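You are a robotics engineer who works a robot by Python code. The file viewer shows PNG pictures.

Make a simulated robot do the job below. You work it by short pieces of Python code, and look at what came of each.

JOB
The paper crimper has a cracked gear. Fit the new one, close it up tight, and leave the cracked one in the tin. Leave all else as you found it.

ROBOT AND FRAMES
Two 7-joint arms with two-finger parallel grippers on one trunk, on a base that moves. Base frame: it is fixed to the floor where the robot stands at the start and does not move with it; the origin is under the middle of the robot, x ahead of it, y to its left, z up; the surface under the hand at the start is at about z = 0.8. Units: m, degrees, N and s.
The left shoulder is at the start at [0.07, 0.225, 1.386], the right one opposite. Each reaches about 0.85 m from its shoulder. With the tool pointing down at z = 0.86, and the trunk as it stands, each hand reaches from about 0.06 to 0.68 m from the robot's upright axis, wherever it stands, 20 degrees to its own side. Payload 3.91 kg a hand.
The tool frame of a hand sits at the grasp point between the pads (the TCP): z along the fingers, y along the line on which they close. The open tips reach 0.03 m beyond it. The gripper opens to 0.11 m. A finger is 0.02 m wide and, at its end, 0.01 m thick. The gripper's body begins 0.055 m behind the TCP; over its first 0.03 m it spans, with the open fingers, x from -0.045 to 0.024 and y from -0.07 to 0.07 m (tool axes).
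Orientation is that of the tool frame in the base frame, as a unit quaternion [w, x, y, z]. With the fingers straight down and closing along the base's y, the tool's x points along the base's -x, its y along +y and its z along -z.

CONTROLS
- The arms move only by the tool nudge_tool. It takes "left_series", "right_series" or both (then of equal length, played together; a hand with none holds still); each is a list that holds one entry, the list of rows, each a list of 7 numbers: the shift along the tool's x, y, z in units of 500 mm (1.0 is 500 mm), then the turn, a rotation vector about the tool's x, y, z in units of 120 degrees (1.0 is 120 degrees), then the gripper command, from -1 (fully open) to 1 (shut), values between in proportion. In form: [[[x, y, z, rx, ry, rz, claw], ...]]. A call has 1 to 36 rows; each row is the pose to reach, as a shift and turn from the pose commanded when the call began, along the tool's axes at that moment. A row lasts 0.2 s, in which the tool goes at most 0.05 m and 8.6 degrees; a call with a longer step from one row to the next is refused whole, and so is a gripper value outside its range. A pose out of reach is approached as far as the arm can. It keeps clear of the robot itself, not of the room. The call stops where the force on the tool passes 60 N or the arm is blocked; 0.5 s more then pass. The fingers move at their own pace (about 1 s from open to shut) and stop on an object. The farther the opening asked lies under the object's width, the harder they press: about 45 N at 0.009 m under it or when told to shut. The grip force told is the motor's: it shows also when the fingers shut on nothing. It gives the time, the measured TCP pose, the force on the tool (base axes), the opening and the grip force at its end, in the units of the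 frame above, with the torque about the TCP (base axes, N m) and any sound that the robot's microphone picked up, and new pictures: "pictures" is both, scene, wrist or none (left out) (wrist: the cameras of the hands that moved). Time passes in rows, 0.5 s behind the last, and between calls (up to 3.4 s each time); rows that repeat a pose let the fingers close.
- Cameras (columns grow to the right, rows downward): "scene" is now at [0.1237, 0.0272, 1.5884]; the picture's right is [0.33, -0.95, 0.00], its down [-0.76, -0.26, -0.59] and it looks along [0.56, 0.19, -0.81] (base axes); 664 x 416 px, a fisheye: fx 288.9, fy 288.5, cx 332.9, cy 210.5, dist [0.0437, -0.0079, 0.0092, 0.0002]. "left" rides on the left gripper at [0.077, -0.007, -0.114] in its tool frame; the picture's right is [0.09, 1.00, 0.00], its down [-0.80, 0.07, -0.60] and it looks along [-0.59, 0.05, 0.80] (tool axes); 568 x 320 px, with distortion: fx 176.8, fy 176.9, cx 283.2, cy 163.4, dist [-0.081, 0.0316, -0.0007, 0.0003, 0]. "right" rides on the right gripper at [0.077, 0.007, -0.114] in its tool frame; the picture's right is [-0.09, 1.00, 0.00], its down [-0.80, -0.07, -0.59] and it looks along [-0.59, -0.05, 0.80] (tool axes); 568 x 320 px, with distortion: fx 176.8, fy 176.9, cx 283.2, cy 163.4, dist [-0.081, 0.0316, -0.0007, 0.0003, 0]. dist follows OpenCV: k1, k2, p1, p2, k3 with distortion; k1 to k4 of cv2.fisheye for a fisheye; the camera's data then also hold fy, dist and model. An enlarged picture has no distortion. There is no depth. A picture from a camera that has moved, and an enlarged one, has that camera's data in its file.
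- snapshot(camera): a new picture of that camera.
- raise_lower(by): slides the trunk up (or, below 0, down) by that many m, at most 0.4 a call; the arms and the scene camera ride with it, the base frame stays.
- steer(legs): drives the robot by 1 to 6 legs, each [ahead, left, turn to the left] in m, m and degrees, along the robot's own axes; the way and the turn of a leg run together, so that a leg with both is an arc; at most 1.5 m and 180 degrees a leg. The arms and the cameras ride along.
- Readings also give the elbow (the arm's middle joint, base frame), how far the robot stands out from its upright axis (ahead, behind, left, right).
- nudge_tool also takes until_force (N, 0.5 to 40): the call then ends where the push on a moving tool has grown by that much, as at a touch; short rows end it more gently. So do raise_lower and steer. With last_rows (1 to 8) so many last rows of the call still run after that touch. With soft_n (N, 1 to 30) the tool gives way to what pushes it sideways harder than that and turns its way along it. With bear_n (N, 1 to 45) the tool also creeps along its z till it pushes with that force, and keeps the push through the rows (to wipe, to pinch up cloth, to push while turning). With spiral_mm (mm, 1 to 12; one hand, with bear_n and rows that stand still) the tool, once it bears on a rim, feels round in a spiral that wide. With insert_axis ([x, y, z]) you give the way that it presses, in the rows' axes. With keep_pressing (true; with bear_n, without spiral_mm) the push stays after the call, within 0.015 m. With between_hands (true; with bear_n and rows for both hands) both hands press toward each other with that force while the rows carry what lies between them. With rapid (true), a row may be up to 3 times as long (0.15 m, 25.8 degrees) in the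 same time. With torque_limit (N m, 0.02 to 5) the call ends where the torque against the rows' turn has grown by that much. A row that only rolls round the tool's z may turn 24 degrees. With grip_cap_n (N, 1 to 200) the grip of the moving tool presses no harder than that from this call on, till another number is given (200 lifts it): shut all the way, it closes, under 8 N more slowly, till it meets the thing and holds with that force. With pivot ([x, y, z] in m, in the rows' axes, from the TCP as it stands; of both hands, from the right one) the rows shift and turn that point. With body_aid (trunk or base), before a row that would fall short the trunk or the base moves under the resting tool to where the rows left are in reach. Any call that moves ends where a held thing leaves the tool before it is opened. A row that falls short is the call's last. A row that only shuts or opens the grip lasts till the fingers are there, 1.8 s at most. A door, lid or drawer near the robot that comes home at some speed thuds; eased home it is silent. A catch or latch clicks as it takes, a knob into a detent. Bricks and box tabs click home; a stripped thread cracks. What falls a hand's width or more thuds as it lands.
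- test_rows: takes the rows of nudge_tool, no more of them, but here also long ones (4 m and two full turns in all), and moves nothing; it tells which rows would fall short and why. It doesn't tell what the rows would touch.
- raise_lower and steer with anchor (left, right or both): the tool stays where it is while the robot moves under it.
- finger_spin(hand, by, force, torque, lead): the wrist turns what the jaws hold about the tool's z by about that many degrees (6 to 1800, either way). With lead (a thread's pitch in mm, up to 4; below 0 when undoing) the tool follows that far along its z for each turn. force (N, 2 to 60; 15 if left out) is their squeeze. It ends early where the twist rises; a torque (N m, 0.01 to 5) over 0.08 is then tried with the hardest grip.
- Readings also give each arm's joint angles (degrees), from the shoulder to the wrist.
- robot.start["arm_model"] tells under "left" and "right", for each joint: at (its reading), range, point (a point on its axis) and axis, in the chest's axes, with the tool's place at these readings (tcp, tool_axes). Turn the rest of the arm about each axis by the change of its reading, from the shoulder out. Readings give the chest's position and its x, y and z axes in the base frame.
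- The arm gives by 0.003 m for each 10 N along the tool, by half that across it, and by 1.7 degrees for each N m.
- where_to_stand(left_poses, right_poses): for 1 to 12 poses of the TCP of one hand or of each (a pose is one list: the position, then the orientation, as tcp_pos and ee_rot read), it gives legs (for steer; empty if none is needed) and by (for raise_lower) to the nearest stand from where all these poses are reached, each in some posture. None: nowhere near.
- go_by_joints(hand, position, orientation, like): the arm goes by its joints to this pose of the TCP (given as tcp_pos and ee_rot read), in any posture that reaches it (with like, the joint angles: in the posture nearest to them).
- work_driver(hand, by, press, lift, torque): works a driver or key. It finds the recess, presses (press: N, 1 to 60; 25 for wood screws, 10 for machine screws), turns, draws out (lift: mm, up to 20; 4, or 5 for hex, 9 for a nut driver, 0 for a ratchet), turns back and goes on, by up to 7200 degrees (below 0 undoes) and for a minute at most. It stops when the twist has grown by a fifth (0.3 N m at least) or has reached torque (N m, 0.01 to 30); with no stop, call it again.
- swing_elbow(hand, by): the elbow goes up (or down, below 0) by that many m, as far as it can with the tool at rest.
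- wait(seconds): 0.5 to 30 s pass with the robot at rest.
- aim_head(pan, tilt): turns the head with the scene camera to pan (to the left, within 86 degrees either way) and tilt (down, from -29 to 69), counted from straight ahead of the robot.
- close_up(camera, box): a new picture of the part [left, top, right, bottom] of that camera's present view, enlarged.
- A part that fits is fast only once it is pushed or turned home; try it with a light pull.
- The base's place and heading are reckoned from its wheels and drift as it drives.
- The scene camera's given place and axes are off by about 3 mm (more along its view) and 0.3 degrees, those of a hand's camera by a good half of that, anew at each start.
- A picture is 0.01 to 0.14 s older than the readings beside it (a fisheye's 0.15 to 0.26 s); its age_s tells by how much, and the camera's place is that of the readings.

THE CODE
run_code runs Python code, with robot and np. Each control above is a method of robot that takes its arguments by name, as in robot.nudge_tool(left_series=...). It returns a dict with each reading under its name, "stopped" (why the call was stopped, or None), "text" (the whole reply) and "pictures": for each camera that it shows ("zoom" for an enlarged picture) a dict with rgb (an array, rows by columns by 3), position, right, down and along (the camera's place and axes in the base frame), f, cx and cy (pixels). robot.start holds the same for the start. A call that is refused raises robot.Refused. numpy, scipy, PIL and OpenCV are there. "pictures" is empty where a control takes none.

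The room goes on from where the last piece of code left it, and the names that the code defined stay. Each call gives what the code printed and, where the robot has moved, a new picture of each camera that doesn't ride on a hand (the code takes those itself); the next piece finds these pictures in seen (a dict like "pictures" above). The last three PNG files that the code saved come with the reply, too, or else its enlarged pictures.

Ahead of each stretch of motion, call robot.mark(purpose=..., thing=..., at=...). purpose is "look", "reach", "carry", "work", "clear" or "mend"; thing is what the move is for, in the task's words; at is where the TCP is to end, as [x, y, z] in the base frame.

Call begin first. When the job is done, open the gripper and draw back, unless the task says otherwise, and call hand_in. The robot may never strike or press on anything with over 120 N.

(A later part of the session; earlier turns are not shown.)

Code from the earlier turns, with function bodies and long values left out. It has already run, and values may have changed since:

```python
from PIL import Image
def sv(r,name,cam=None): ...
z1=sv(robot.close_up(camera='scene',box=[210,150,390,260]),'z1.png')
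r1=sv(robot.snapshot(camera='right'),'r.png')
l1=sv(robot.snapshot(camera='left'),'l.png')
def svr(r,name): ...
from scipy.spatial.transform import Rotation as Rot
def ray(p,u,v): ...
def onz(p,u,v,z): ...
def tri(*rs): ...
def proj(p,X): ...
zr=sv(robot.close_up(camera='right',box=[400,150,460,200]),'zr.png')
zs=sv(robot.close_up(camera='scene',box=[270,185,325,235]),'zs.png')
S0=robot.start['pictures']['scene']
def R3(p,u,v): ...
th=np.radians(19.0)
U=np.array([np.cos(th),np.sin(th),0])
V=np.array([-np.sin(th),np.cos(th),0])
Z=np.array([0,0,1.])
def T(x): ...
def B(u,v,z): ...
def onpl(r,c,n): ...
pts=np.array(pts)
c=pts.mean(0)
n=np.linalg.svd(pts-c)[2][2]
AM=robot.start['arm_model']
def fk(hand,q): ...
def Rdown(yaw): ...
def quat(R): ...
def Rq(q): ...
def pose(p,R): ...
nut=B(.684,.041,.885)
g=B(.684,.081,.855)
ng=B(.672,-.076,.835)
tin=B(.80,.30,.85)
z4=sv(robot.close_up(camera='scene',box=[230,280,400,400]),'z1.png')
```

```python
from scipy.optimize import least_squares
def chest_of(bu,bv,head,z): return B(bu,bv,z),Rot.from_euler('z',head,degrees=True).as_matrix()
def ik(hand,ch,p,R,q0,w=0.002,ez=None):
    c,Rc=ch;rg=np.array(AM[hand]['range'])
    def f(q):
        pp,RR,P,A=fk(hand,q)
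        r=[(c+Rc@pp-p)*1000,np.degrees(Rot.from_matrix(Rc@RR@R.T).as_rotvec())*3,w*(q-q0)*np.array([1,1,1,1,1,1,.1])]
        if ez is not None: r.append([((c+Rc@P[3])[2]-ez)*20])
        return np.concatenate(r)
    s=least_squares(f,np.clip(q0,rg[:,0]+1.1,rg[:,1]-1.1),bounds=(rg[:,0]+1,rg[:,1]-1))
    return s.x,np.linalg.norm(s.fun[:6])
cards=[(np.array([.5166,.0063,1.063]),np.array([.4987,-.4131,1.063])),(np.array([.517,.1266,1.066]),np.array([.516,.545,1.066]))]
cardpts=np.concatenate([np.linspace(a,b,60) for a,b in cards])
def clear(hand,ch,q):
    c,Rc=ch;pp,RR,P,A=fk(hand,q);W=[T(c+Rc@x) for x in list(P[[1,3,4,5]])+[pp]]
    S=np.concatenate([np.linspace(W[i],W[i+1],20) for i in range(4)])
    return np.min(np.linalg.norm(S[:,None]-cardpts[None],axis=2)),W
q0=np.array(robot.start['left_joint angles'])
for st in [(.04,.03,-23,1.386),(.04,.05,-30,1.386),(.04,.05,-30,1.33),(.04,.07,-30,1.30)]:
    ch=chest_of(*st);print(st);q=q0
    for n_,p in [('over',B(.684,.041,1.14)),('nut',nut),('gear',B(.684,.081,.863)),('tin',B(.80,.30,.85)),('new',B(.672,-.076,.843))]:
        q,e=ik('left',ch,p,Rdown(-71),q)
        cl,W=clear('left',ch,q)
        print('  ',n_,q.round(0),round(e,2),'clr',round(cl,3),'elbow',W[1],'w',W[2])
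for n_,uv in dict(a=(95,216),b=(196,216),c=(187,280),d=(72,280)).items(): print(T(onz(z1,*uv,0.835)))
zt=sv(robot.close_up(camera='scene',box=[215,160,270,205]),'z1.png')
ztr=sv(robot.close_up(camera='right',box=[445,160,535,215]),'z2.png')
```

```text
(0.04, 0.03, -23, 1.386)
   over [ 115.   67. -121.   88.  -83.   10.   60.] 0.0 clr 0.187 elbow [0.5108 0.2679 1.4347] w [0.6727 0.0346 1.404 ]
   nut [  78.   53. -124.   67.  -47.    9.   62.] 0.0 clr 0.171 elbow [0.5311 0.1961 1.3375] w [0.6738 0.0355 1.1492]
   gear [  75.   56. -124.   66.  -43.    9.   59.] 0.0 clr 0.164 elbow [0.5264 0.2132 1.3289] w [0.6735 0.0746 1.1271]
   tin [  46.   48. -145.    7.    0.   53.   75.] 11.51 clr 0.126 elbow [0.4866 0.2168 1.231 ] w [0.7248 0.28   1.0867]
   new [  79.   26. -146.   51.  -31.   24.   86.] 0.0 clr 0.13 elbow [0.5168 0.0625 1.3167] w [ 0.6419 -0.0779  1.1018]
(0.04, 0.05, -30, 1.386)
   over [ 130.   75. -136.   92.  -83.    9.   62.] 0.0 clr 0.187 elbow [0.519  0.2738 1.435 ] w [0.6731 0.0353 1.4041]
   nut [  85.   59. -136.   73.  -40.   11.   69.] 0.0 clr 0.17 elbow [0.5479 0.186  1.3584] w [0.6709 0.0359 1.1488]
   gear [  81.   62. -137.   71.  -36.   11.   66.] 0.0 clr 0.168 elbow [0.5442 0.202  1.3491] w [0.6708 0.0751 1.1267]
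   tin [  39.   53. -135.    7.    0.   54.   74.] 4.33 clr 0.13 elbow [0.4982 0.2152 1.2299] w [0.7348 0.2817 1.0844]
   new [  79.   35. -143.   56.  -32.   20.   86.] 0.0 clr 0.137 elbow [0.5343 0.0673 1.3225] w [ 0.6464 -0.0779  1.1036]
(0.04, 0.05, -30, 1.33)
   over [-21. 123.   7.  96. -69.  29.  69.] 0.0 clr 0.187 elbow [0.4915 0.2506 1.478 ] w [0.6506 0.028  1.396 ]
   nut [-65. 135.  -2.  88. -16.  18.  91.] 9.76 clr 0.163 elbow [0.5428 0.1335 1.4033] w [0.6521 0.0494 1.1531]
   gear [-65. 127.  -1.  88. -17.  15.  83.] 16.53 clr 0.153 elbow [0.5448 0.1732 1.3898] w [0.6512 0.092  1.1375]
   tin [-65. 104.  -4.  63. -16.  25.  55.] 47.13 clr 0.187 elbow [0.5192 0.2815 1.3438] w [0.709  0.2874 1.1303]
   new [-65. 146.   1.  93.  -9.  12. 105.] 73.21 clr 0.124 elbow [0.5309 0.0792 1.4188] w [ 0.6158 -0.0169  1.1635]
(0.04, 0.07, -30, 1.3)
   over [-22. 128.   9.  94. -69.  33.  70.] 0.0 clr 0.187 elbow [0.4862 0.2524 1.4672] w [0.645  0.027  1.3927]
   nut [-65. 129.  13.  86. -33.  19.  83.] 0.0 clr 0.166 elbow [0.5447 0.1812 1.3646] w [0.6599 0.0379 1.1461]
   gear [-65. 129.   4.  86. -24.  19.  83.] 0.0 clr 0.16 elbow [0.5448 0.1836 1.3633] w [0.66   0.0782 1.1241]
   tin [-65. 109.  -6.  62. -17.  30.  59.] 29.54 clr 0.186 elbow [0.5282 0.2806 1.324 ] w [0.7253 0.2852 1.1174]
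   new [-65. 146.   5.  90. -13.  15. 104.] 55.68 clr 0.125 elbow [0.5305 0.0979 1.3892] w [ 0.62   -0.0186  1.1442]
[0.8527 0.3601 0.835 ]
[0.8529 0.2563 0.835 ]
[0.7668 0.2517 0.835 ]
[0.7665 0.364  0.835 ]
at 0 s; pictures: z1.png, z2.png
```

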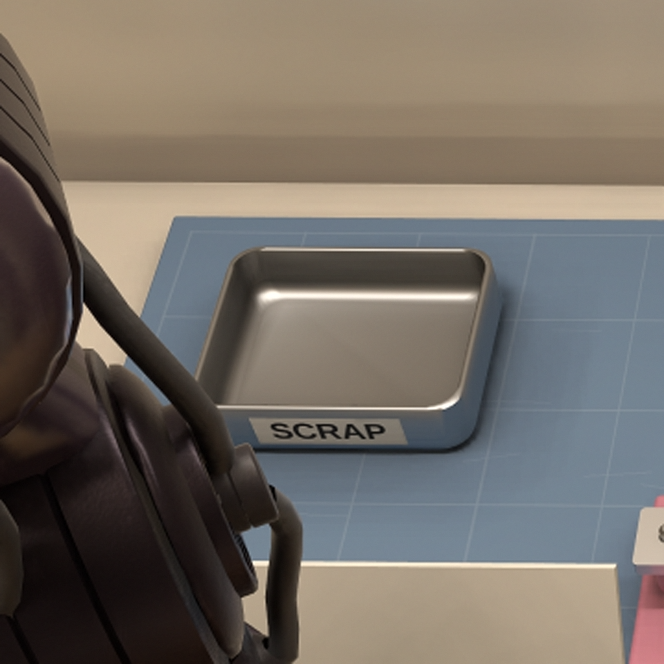

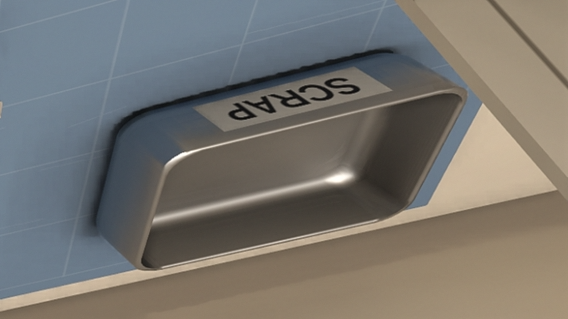

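```python
from scipy.spatial.transform import Slerp
from scipy.ndimage import gaussian_filter1d
last=dict(robot.start)
def upd(r):
    for k,v in r.items():
        if k not in('pictures',): last[k]=v
    return r
def cur(h='left'): return np.array(last[h+'_tcp_pos']),Rq(last[h+'_ee_rot'])
def claw(w): return float(np.clip(1-2*w/0.11,-1,1))
GW={'left':0.11,'right':0.11}
def yawof(R): return np.degrees(np.arctan2(-R[1,0],-R[0,0]))
def plan(wps,R1=None,w=None,step=0.04,rstep=8.0,rnd=0.03,h='left',hold=0,rspan=(0,1),start=None,wspan=None):
    p0,R0=start or cur(h)
    if R1 is None:R1=R0
    P=[p0]+[np.array(x,float) for x in wps]
    pts=[P[0]]
    for i in range(1,len(P)-1):
        a,b,c=P[i-1],P[i],P[i+1]
        ra=min(rnd,np.linalg.norm(a-b)/2);rc=min(rnd,np.linalg.norm(c-b)/2)
        s=b+(a-b)/np.linalg.norm(a-b)*ra;e=b+(c-b)/np.linalg.norm(c-b)*rc
        for t in np.linspace(0,1,12): pts.append((1-t)**2*s+2*t*(1-t)*b+t*t*e)
    pts.append(P[-1]);pts=np.array(pts)
    S=np.r_[0,np.cumsum(np.linalg.norm(np.diff(pts,axis=0),axis=1)+1e-9)]
    rv=Rot.from_matrix(R0.T@R1).as_rotvec(degrees=True)
    for n in range(1,60):
        wt=np.minimum(1,np.minimum(np.arange(1,n+1),np.arange(n,0,-1))/2.5)
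        f=np.r_[0,np.cumsum(wt)/wt.sum()]
        fr=np.clip((f-rspan[0])/(rspan[1]-rspan[0]),0,1)
        if np.diff(f).max()*S[-1]<=step and np.diff(fr).max()*np.linalg.norm(rv)<=rstep:break
    w0=GW[h];w1=w0 if w is None else w
    rows=[]
    for a,b in zip(f[1:],fr[1:]):
        p=np.array([np.interp(a*S[-1],S,pts[:,k]) for k in range(3)])
        ww=w1 if (wspan is None or a>=wspan) else w0
        rows.append([float(x) for x in list(R0.T@(p-p0)/0.5)+list(rv*b/120)+[claw(ww)]])
    rows+= [rows[-1]]*hold
    return rows
def chest(): return np.array(last['chest position']),np.array(last['chest axes']).T
def rep(r=None,h='left'):
    p,R=cur(h)
    print('t',last['clock'],'stopped',last['stopped'],'| uvz',T(p),'yaw %.2f'%yawof(R),'zaxis',T(R[:,2]),'w',last[h+'_grip_width'],'gf',last[h+'_grip_force'])
    print('   F',T(np.array(last[h+'_contact_force'])).round(1),'M',T(np.array(last[h+'_ft_torque'])).round(3),'q',last[h+'_joint angles'],'clr %.3f'%clear(h,chest(),last[h+'_joint angles'])[0],'chest',T(chest()[0]))
    if r is not None:
        known=('clock','left_','right_','trunk travel','robot x','stands out','chest ','head pan')
        for l in r['text'].split('\n'):
            if not l.startswith(known) or 'mean' in l: print('   >',l)
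def go(wps,R1=None,w=None,h='left',kw={},**k):
    rows=plan(wps,R1,w,h=h,**k)
    r=upd(robot.nudge_tool(**{h+'_series':[rows]},**kw))
    if w is not None: GW[h]=w
    rep(r,h);return r
print('plinth',T(onz(z4,500,366,0.0)),'top edge',T(onz(z4,400,222,0.80)))
rows=plan([B(.415,.195,1.135),B(.61,.223,1.13)],Rdown(-51),0.046,rnd=0.04)
print(len(rows));print(robot.test_rows(left_series=[rows])['text'])
p0,R0=cur()
for r_ in rows: print(T(p0+R0@np.array(r_[:3])*.5),round(r_[5]*120,1))
for st in [(.035,.04,-20,1.32)]:
    ch=chest_of(*st);print(st);q=np.array([100,60,-110,85,-80,10,60.])
    for n_,p in [('nut',nut),('gear',B(.684,.081,.863)),('tin',B(.805,.30,.85)),('new',B(.672,-.076,.843))]:
        q,e=ik('left',ch,p,Rdown(-71),q)
        cl,W=clear('left',ch,q)
        print('  ',n_,q.round(0),round(e,2),'clr',round(cl,3),'elbow',W[1],'w',W[2])
```

```text
plinth [ 0.3311 -0.1545  0.    ] top edge [ 0.3286 -0.0103  0.8   ]
9
every row is in reach
[0.4027 0.1929 1.0503] 2.8
[0.4071 0.1936 1.0808] 8.3
[0.4171 0.1952 1.1176] 15.1
[0.45   0.2    1.1339] 22.0
[0.4881 0.2055 1.1331] 28.9
[0.5262 0.211  1.1321] 35.8
[0.5643 0.2164 1.1312] 42.6
[0.5948 0.2208 1.1304] 48.1
[0.61  0.223 1.13 ] 50.9
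(0.035, 0.04, -20, 1.32)
   nut [  83.   53. -114.   71.  -60.    6.   58.] 0.0 clr 0.171 elbow [0.5195 0.23   1.289 ] w [0.6778 0.0372 1.1497]
   gear [  80.   58. -115.   71.  -57.    5.   55.] 0.0 clr 0.155 elbow [0.5135 0.2517 1.2824] w [0.6782 0.0769 1.1278]
   tin [  61.   47. -146.   11.  -22.   58.   56.] 0.0 clr 0.116 elbow [0.499  0.2209 1.2042] w [0.7527 0.2641 1.0802]
   new [  88.   25. -145.   58.  -38.   25.   85.] 0.0 clr 0.127 elbow [0.5139 0.0863 1.297 ] w [ 0.6406 -0.0786  1.1012]
at 0 s; pictures: scene
```

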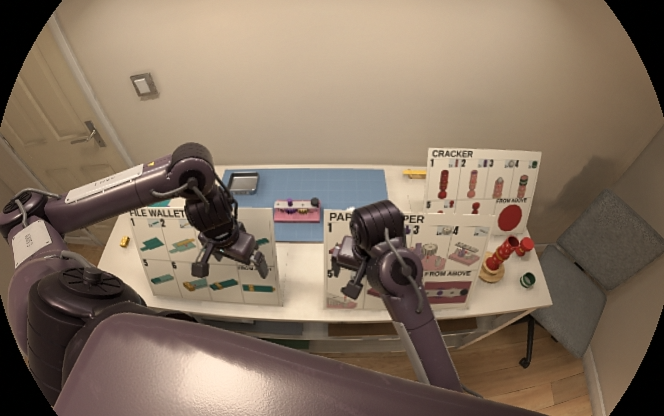

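```python
def mark(purpose,thing,at): robot.mark(purpose=purpose,thing=thing,at=[float(x) for x in at])
mark('reach','thumb nut of the paper crimper',B(.684,.041,.895))
r=go([B(.415,.195,1.135),B(.61,.223,1.13)],Rdown(-51),0.046,rnd=0.04,step=0.035,kw=dict(pictures='wrist'))
c1=sv(r,'l.png','left')
```

```text
t 3.9 stopped None | uvz [0.6065 0.2222 1.1307] yaw -51.08 zaxis [ 0.0014 -0.0014 -1.    ] w 0.0457 gf 0.0
   F [ 0.5 -0.4  0.1] M [-0.007 -0.019  0.   ] q [123.1, 57.2, -136.5, 88.8, -72.3, 17.3, 66.2] clr 0.109 chest [0.0056 0.0008 1.3858]
   > left joints allow a turn about the tool's z of: [240.0, -110.0]
at 4 s; pictures: scene, l.png
```

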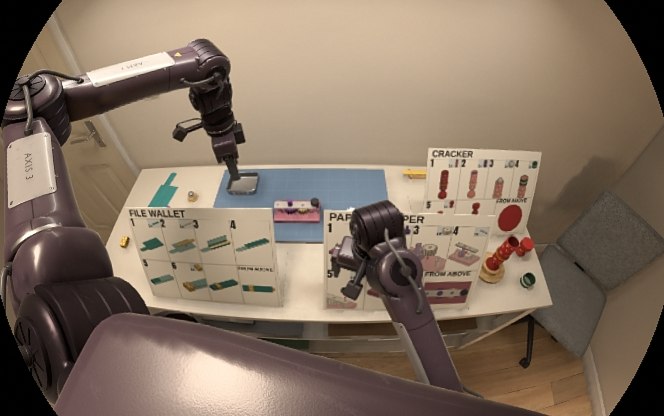

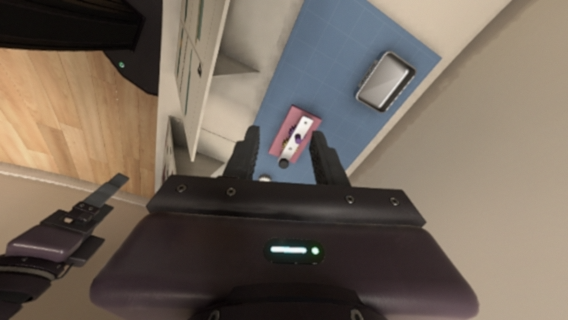

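```python
c1a=sv(robot.close_up(camera='left',box=[250,100,340,185]),'z1.png')
c1b=sv(robot.close_up(camera='left',box=[340,45,430,120]),'z2.png')
d=B(.035,.04,0)-np.array([0,-.0023,0])
al=Rot.from_euler('z',10,degrees=True).apply(d)/.995
r=upd(robot.steer(legs=[[float(al[0]),float(al[1]),-20.0]]));rep(r);print(r['robot x, y, heading'],T(np.array(r['right_tcp_pos'])))
c2=sv(robot.snapshot(camera='left'),'l.png')
```

```text
t 5.5 stopped None | uvz [0.681  0.0373 1.1297] yaw -71.61 zaxis [ 0.0016  0.0012 -1.    ] w 0.0457 gf 0.1
   F [-0.3 -0.4  0.5] M [-0.012  0.025  0.02 ] q [123.1, 57.2, -136.5, 88.9, -72.4, 17.3, 66.2] clr 0.178 chest [0.0404 0.0412 1.3863]
[0.0179, 0.0485, -20.5] [ 0.351  -0.1617  1.0358]
at 6 s; pictures: scene, z1.png, z2.png, l.png
```

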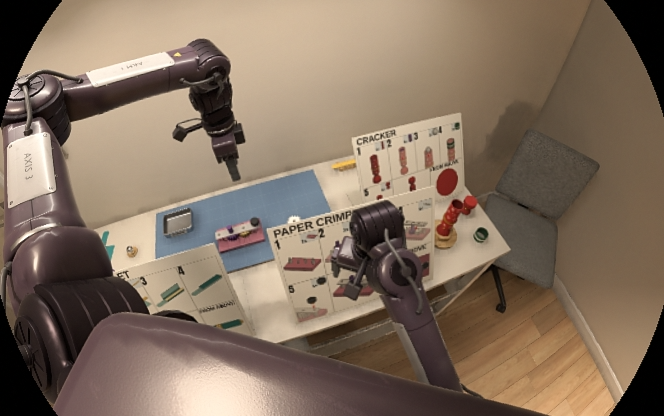

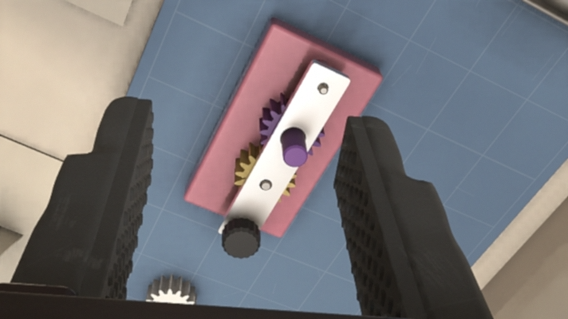

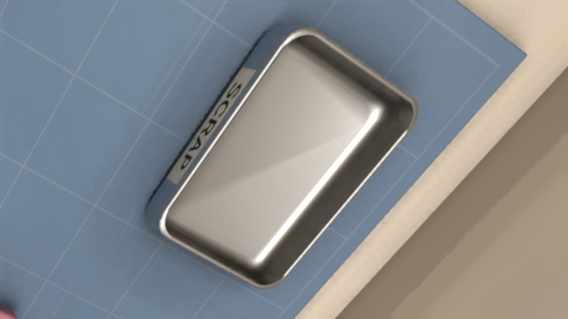

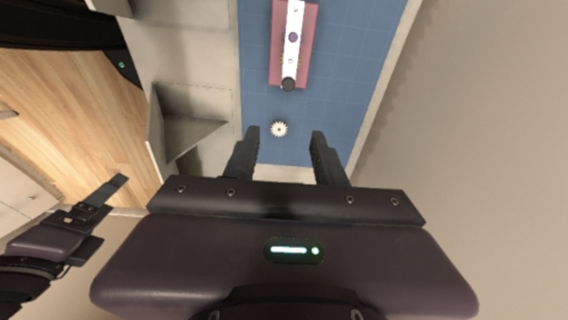

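```python
def zoom(cam,X=None,name='z.png',half=None,uv=None,scale=2):
    if uv is None:
        s=list(robot.snapshot(camera=cam)['pictures'].values())[0]
        uv=proj(s,X)
    W,H=(664,416) if cam=='scene' else (568,320)
    hw,hh=(half or 38,half or 38) if cam=='scene' else (half or 47,(half or 47)*320/568)
    u=np.clip(uv[0],hw,W-hw);v=np.clip(uv[1],hh,H-hh)
    r=robot.close_up(camera=cam,box=[int(round(x)) for x in (u-hw,v-hh,u+hw,v+hh)])
    p=list(r['pictures'].values())[0]
    im=Image.fromarray(p['rgb']);im=im.resize((im.width*scale,im.height*scale),Image.BICUBIC)
    if name: im.save(name)
    q=dict(p);q['rgb']=np.array(im);q['f']=p['f']*scale;q['cx']=(p['cx']+.5)*scale-.5;q['cy']=(p['cy']+.5)*scale-.5
    return q
c2a=zoom('left',uv=(292,48),name='z1.png',half=86)
c2b=zoom('left',uv=(280,128),name='z2.png')
s2=zoom('scene',uv=(260,230),name='z3.png',half=48)
```

```text
at 6 s; pictures: z1.png, z2.png, z3.png
```

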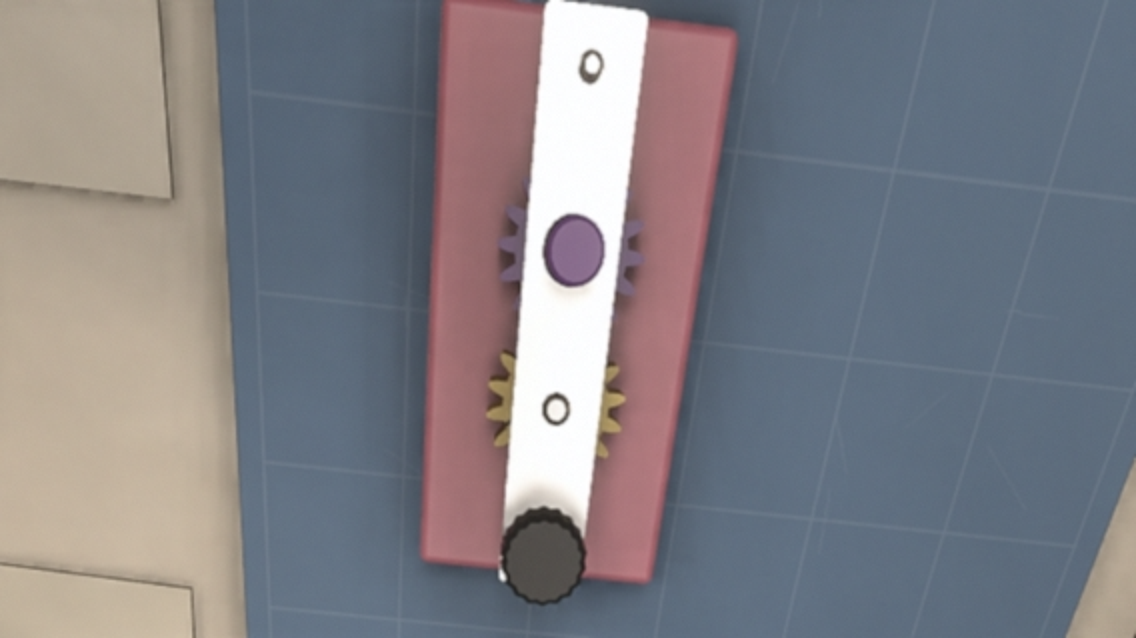

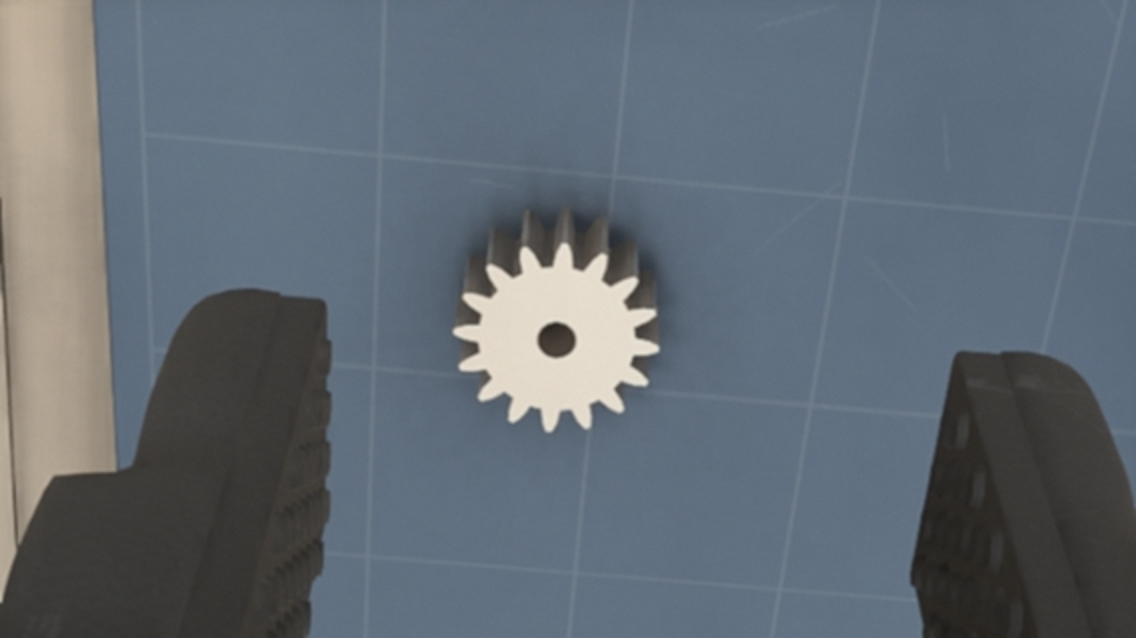

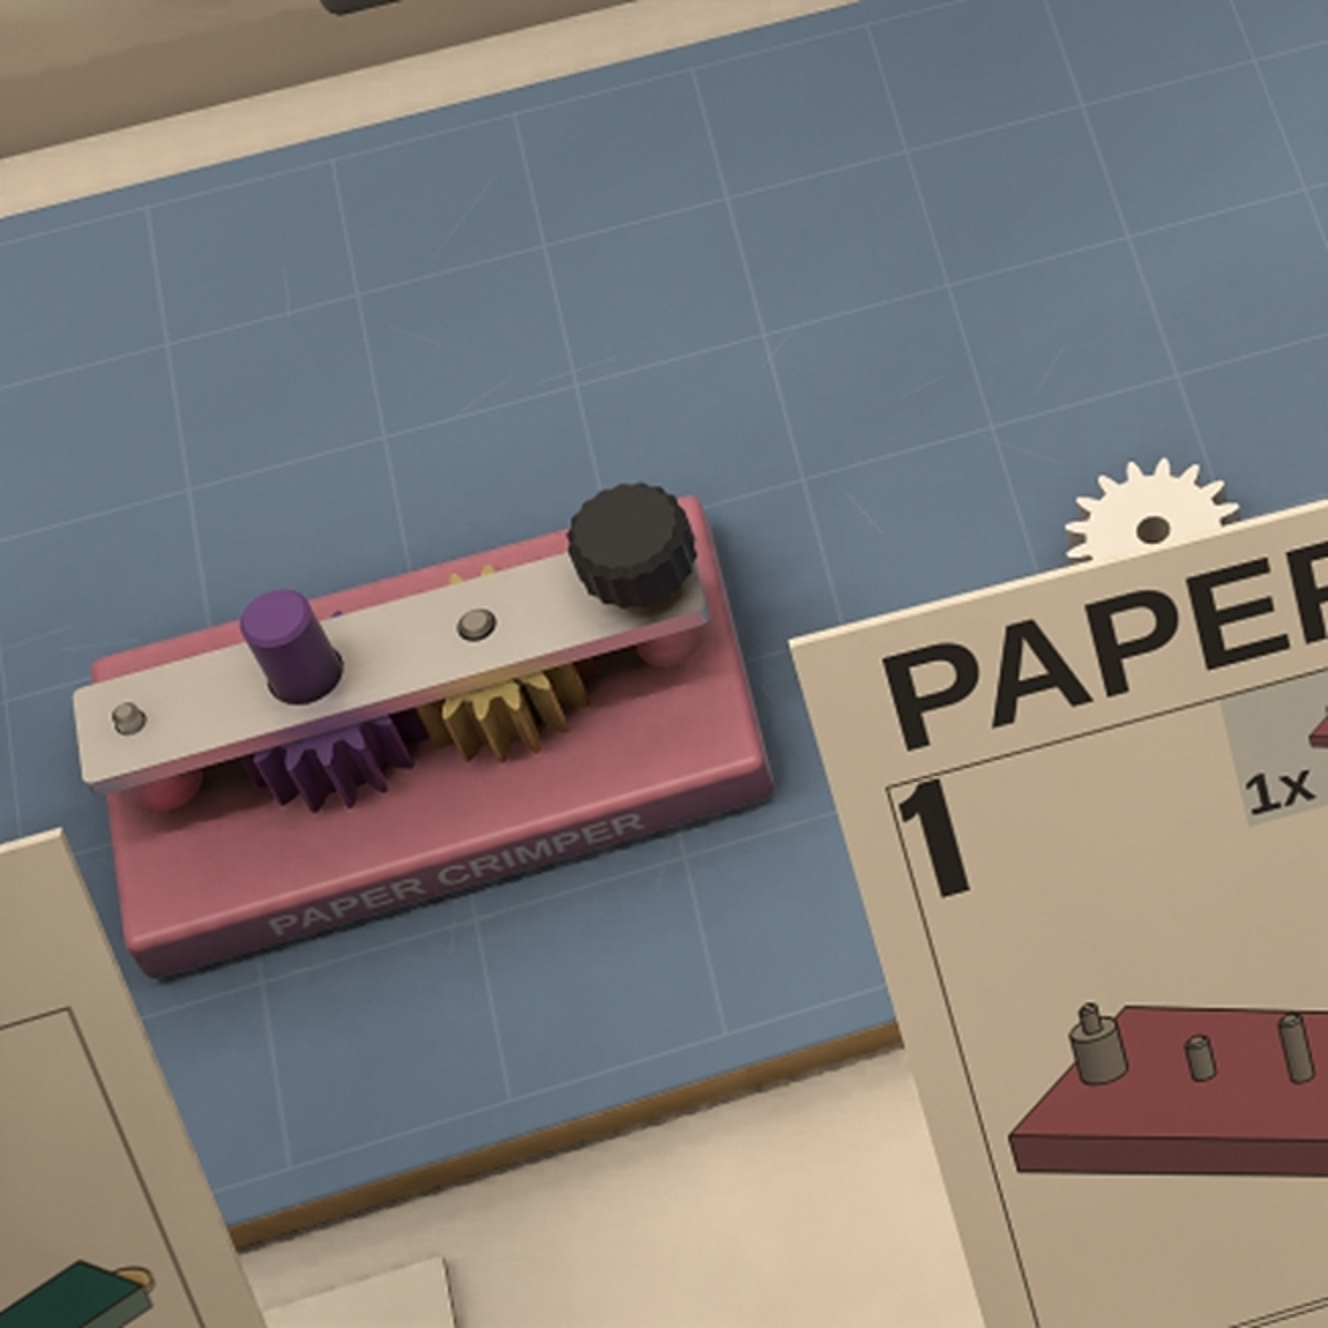

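```python
def tr(n,*a):
    x,e=tri(*[ray(p,*uv) for p,uv in a]);print(n,T(x),np.round(np.array(e)*1000,2));return x
tr('nut top',(c2a,(543,561)),(s2,(628,533)))
tr('nut top3',(c2a,(543,561)),(s2,(628,533)),(c1a,(241,241)),(zs,(486,257)))
tr('pin2',(c2a,(556,409)),(s2,(476,622)))
tr('purple',(c2a,(574,250)),(s2,(276,618)))
tr('pin1',(c2a,(592,63)),(s2,(124,711)))
tr('new gear',(c2b,(556.5,339.5)),(s2,(1153,529)))
tr('plate NL',(c2a,(545,0)),(s2,(85,785)))
tr('plate FL',(c2a,(649,10)),(s2,(73,690)))
tr('plate NR',(c2a,(499,582)),(s2,(707,610)))
tr('base NR',(c2a,(422,560)),(s2,(765,762)))
tr('base FR',(c2a,(651,582)),(s2,(698,495)))
tr('base FL',(c2a,(737,31)),(s2,(91,660)))
print('grid')
for uv in [(847,197),(812,405),(1074,218),(616,176)]:
    x=onz(c2b,*uv,0.811);print(T(x),proj(s2,x))
for uv in [(895,170),(850,358),(815,519),(1050,189)]:
    x=onz(c2a,*uv,0.811);print(T(x),proj(s2,x))
```

```text
nut top [0.6929 0.0375 0.8653] [2.18 2.18]
nut top3 [0.6929 0.0391 0.8666] [3.38 1.73 1.62 3.29]
pin2 [0.6939 0.0786 0.8461] [1.7 1.7]
purple [0.6942 0.1194 0.8689] [1.3 1.3]
pin1 [0.6956 0.1606 0.8484] [1.12 1.12]
new gear [ 0.6808 -0.0836  0.8226] [2.43 2.43]
plate NL [0.6817 0.1727 0.8435] [1.12 1.12]
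plate FL [0.7101 0.1729 0.8424] [0.93 0.93]
plate NR [0.679  0.0254 0.8455] [2.37 2.37]
base NR [0.6506 0.0235 0.8169] [1.68 1.68]
base FR [0.7365 0.0224 0.8147] [2.13 2.13]
base FL [0.7389 0.1747 0.8141] [1.24 1.24]
grid
[ 0.7423 -0.0534  0.811 ] [988.2273 397.5072]
[ 0.7415 -0.1034  0.811 ] [1172.5209  346.7979]
[ 0.7921 -0.0543  0.811 ] [945.6543 257.2514]
[ 0.6923 -0.0525  0.811 ] [1033.8394  546.6566]
[0.7954 0.1462 0.811 ] [187.8226 458.8072]
[0.7945 0.0962 0.811 ] [382.7217 407.2924]
[0.7949 0.0459 0.811 ] [573.7308 352.8867]
[0.8457 0.1454 0.811 ] [166.5522 314.0183]
at 6 s; pictures: none, as the robot has not moved
```

```python
POSE={}
POSE['c2']=cur()
r=upd(robot.raise_lower(by=-0.06));rep(r)
POSE['c3']=cur()
c3a=zoom('left',uv=(292,52),name='z1.png',half=92)
c3b=zoom('left',X=B(.68,-.08,.832),name='z2.png')
c3c=zoom('left',X=B(.69,.05,.87),name='z3.png')
print(T(onz(c2a,543,561,0.877)))
```

```text
t 6.8 stopped None | uvz [0.6805 0.039  1.0719] yaw -71.61 zaxis [ 0.0012 -0.0016 -1.    ] w 0.0457 gf 0.0
   F [-0.4 -0.6 -0.3] M [-0.016 -0.016  0.03 ] q [123.1, 57.3, -136.4, 88.9, -72.4, 17.2, 66.2] clr 0.165 chest [0.0404 0.0406 1.3278]
[0.6932 0.0379 0.877 ]
at 7 s; pictures: scene, z1.png, z2.png, z3.png
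```

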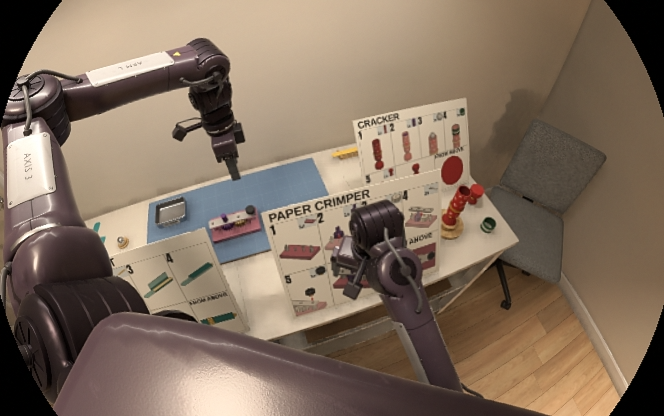

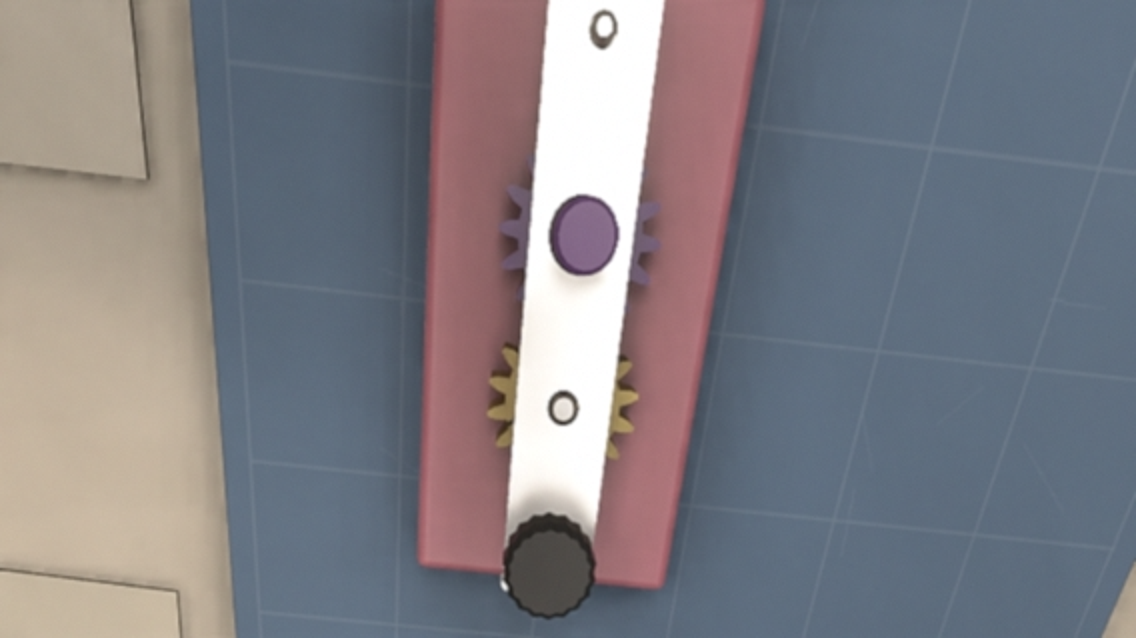

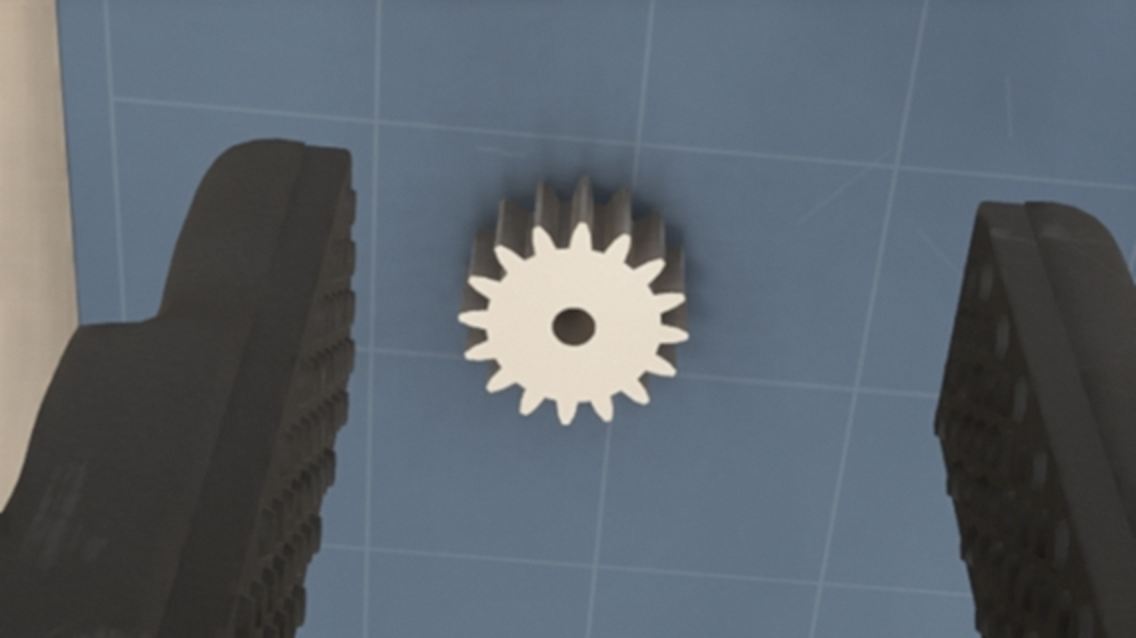

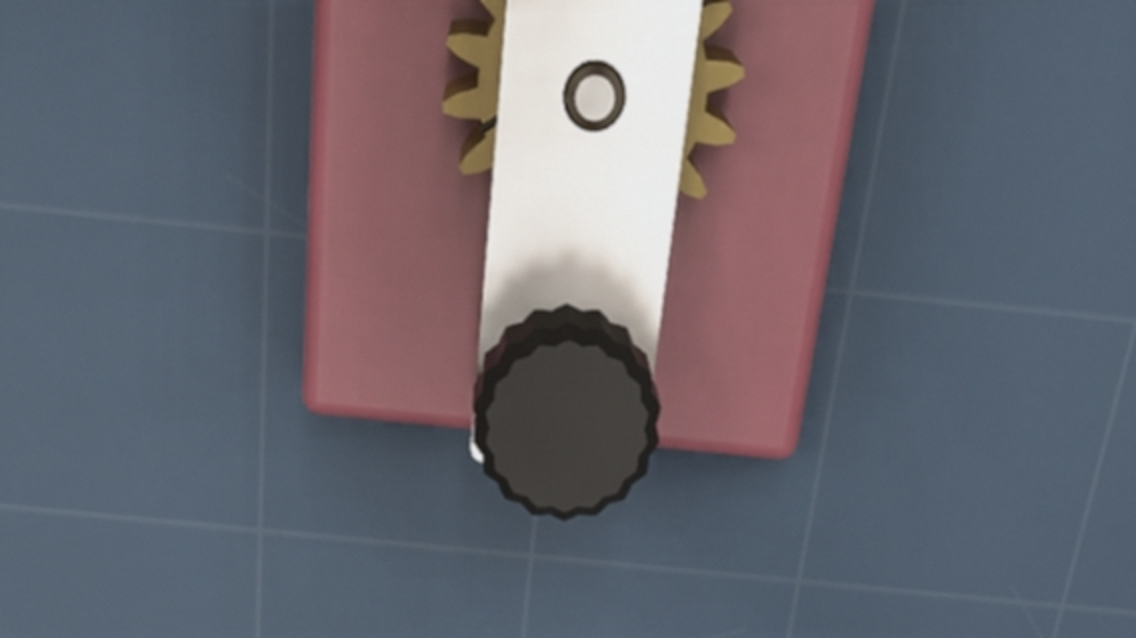

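```python
rows=plan([B(.692,.039,.935)],Rdown(-161))
print(robot.test_rows(left_series=[rows])['text'])
mark('reach','thumb nut of the paper crimper',B(.692,.039,.897))
r=go([B(.692,.039,.935)],Rdown(-161),kw=dict(pictures='wrist'))
POSE['c4']=cur()
c4=sv(robot.snapshot(camera='left'),'l.png')
c4a=zoom('left',X=B(.692,.039,.868),name='z1.png',half=60)
c4b=zoom('left',X=B(.692,.10,.855),name='z2.png',half=90)
```

```text
every row is in reach
t 10.5 stopped None | uvz [0.6928 0.039  0.9349] yaw -160.77 zaxis [ 0.0016 -0.0023 -1.    ] w 0.0457 gf 0.0
   F [-0.  -0.6  0.5] M [-0.009  0.003  0.01 ] q [94.6, 55.7, -123.1, 76.8, -61.7, 8.9, -27.7] clr 0.176 chest [0.0398 0.0413 1.3264]
   > left joints allow a turn about the tool's z of: [150.0, -210.0]
at 11 s; pictures: scene, l.png, z1.png, z2.png
```

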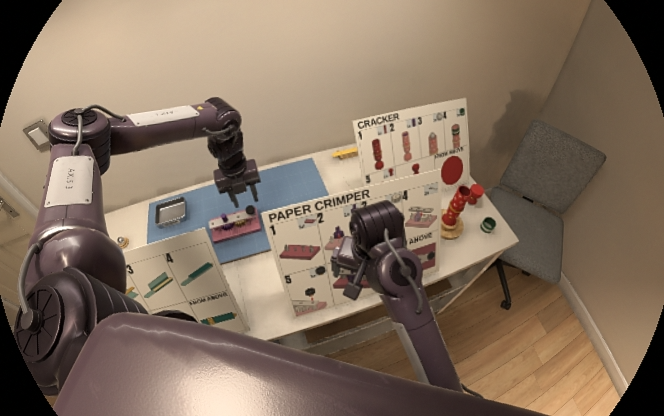

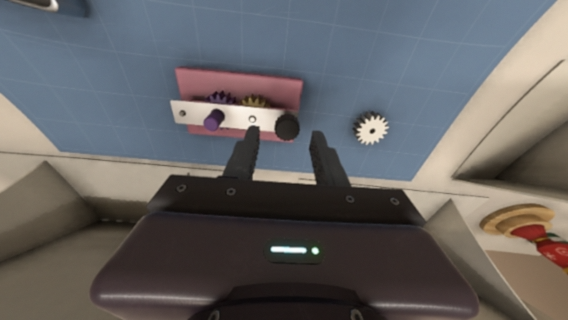

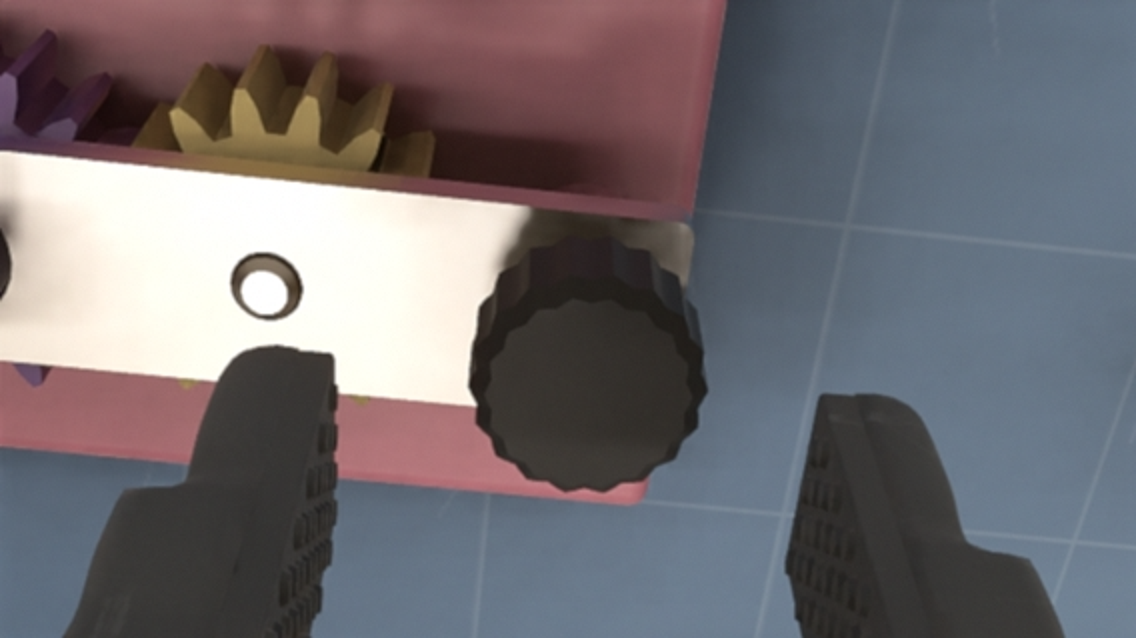

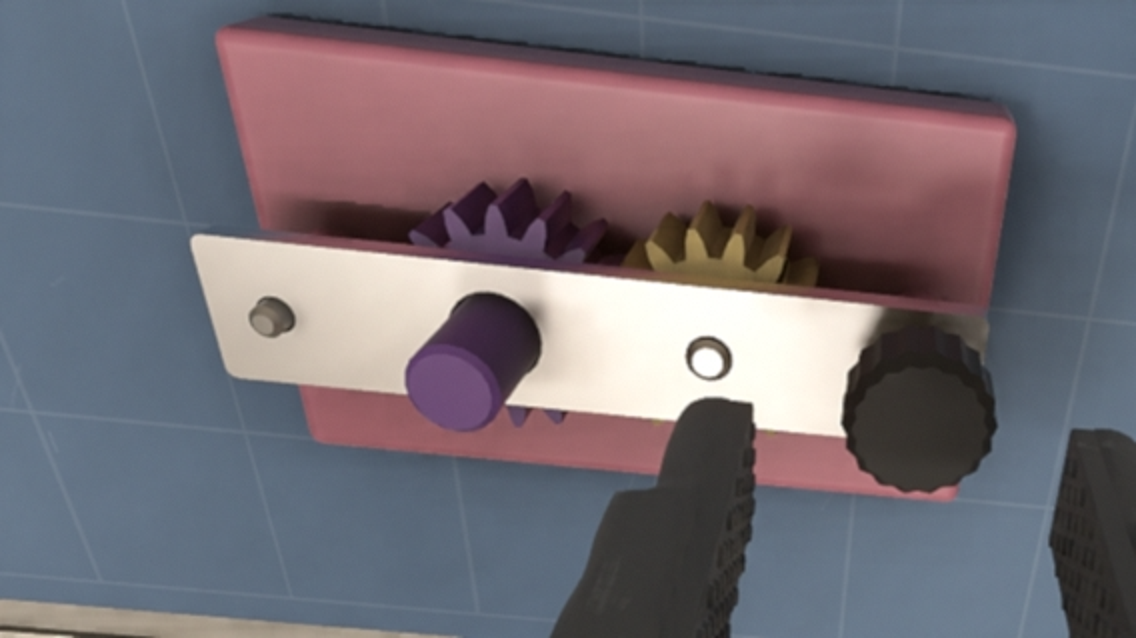

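```python
c4c=zoom('left',uv=(371,128),name='z1.png',half=60)
c4d=zoom('left',uv=(290,85),name='z2.png',half=150)
c4e=zoom('left',uv=(285,150),name='z3.png',half=52)
tr('nut top',(c2a,(543,561)),(c3c,(566,427)),(c4a,(588,397)))
tr('pin2',(c2a,(556,410)),(c3c,(594,98)),(c4a,(264,293)))
tr('purple',(c2a,(575,250)),(c3a,(586,235)),(c4b,(451,387)))
tr('pin1',(c2a,(592,63)),(c3a,(605,26)),(c4b,(263,323)))
tr('plate FL',(c2a,(649,10)),(c4b,(189,233)))
tr('plate NL',(c2a,(545,0)),(c4b,(229,378)))
tr('base FR',(c2a,(651,582)),(c3c,(795,458)),(c4b,(1016,120)))
tr('base FL',(c2a,(737,31)),(c4b,(215,29)))
tr('base NR',(c2a,(422,560)),(c3c,(303,413)),(c4a,(644,505)))
tr('grid',(c3c,(850,293)),(c3b,(896,165)),(c2b,(847,197)))
for p,uv in [(c3c,(850,293)),(c3c,(799,581)),(c3c,(260,530)),(c3c,(268,233)),(c4a,(847,226)),(c4a,(783,513)),(c4a,(1075,541))]: print(T(onz(p,*uv,.811)))
```

```text
nut top [0.6917 0.0386 0.8846] [1.52 0.95 1.57]
pin2 [0.6922 0.0774 0.8641] [1.84 0.86 1.92]
purple [0.6925 0.117  0.8833] [1.89 0.6  1.95]
pin1 [0.6932 0.1564 0.8643] [2.3  0.43 2.42]
plate FL [0.7068 0.1678 0.8597] [2.68 2.68]
plate NL [0.68   0.1676 0.8606] [2.3 2.3]
base FR [0.7327 0.0245 0.8378] [1.78 1.04 1.85]
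base FL [0.7345 0.1695 0.8315] [2.6 2.6]
base NR [0.6509 0.0249 0.8355] [1.74 1.09 1.61]
grid [0.674  0.1181 1.2118] [ 5.19 10.27 15.05]
[0.7412 0.0459 0.811 ]
[ 0.7407 -0.0037  0.811 ]
[ 0.6407 -0.0022  0.811 ]
[0.6417 0.0475 0.811 ]
[ 0.687 -0.004  0.811]
[ 0.6371 -0.0032  0.811 ]
[ 0.6362 -0.0538  0.811 ]
at 11 s; pictures: z1.png, z2.png, z3.png
```

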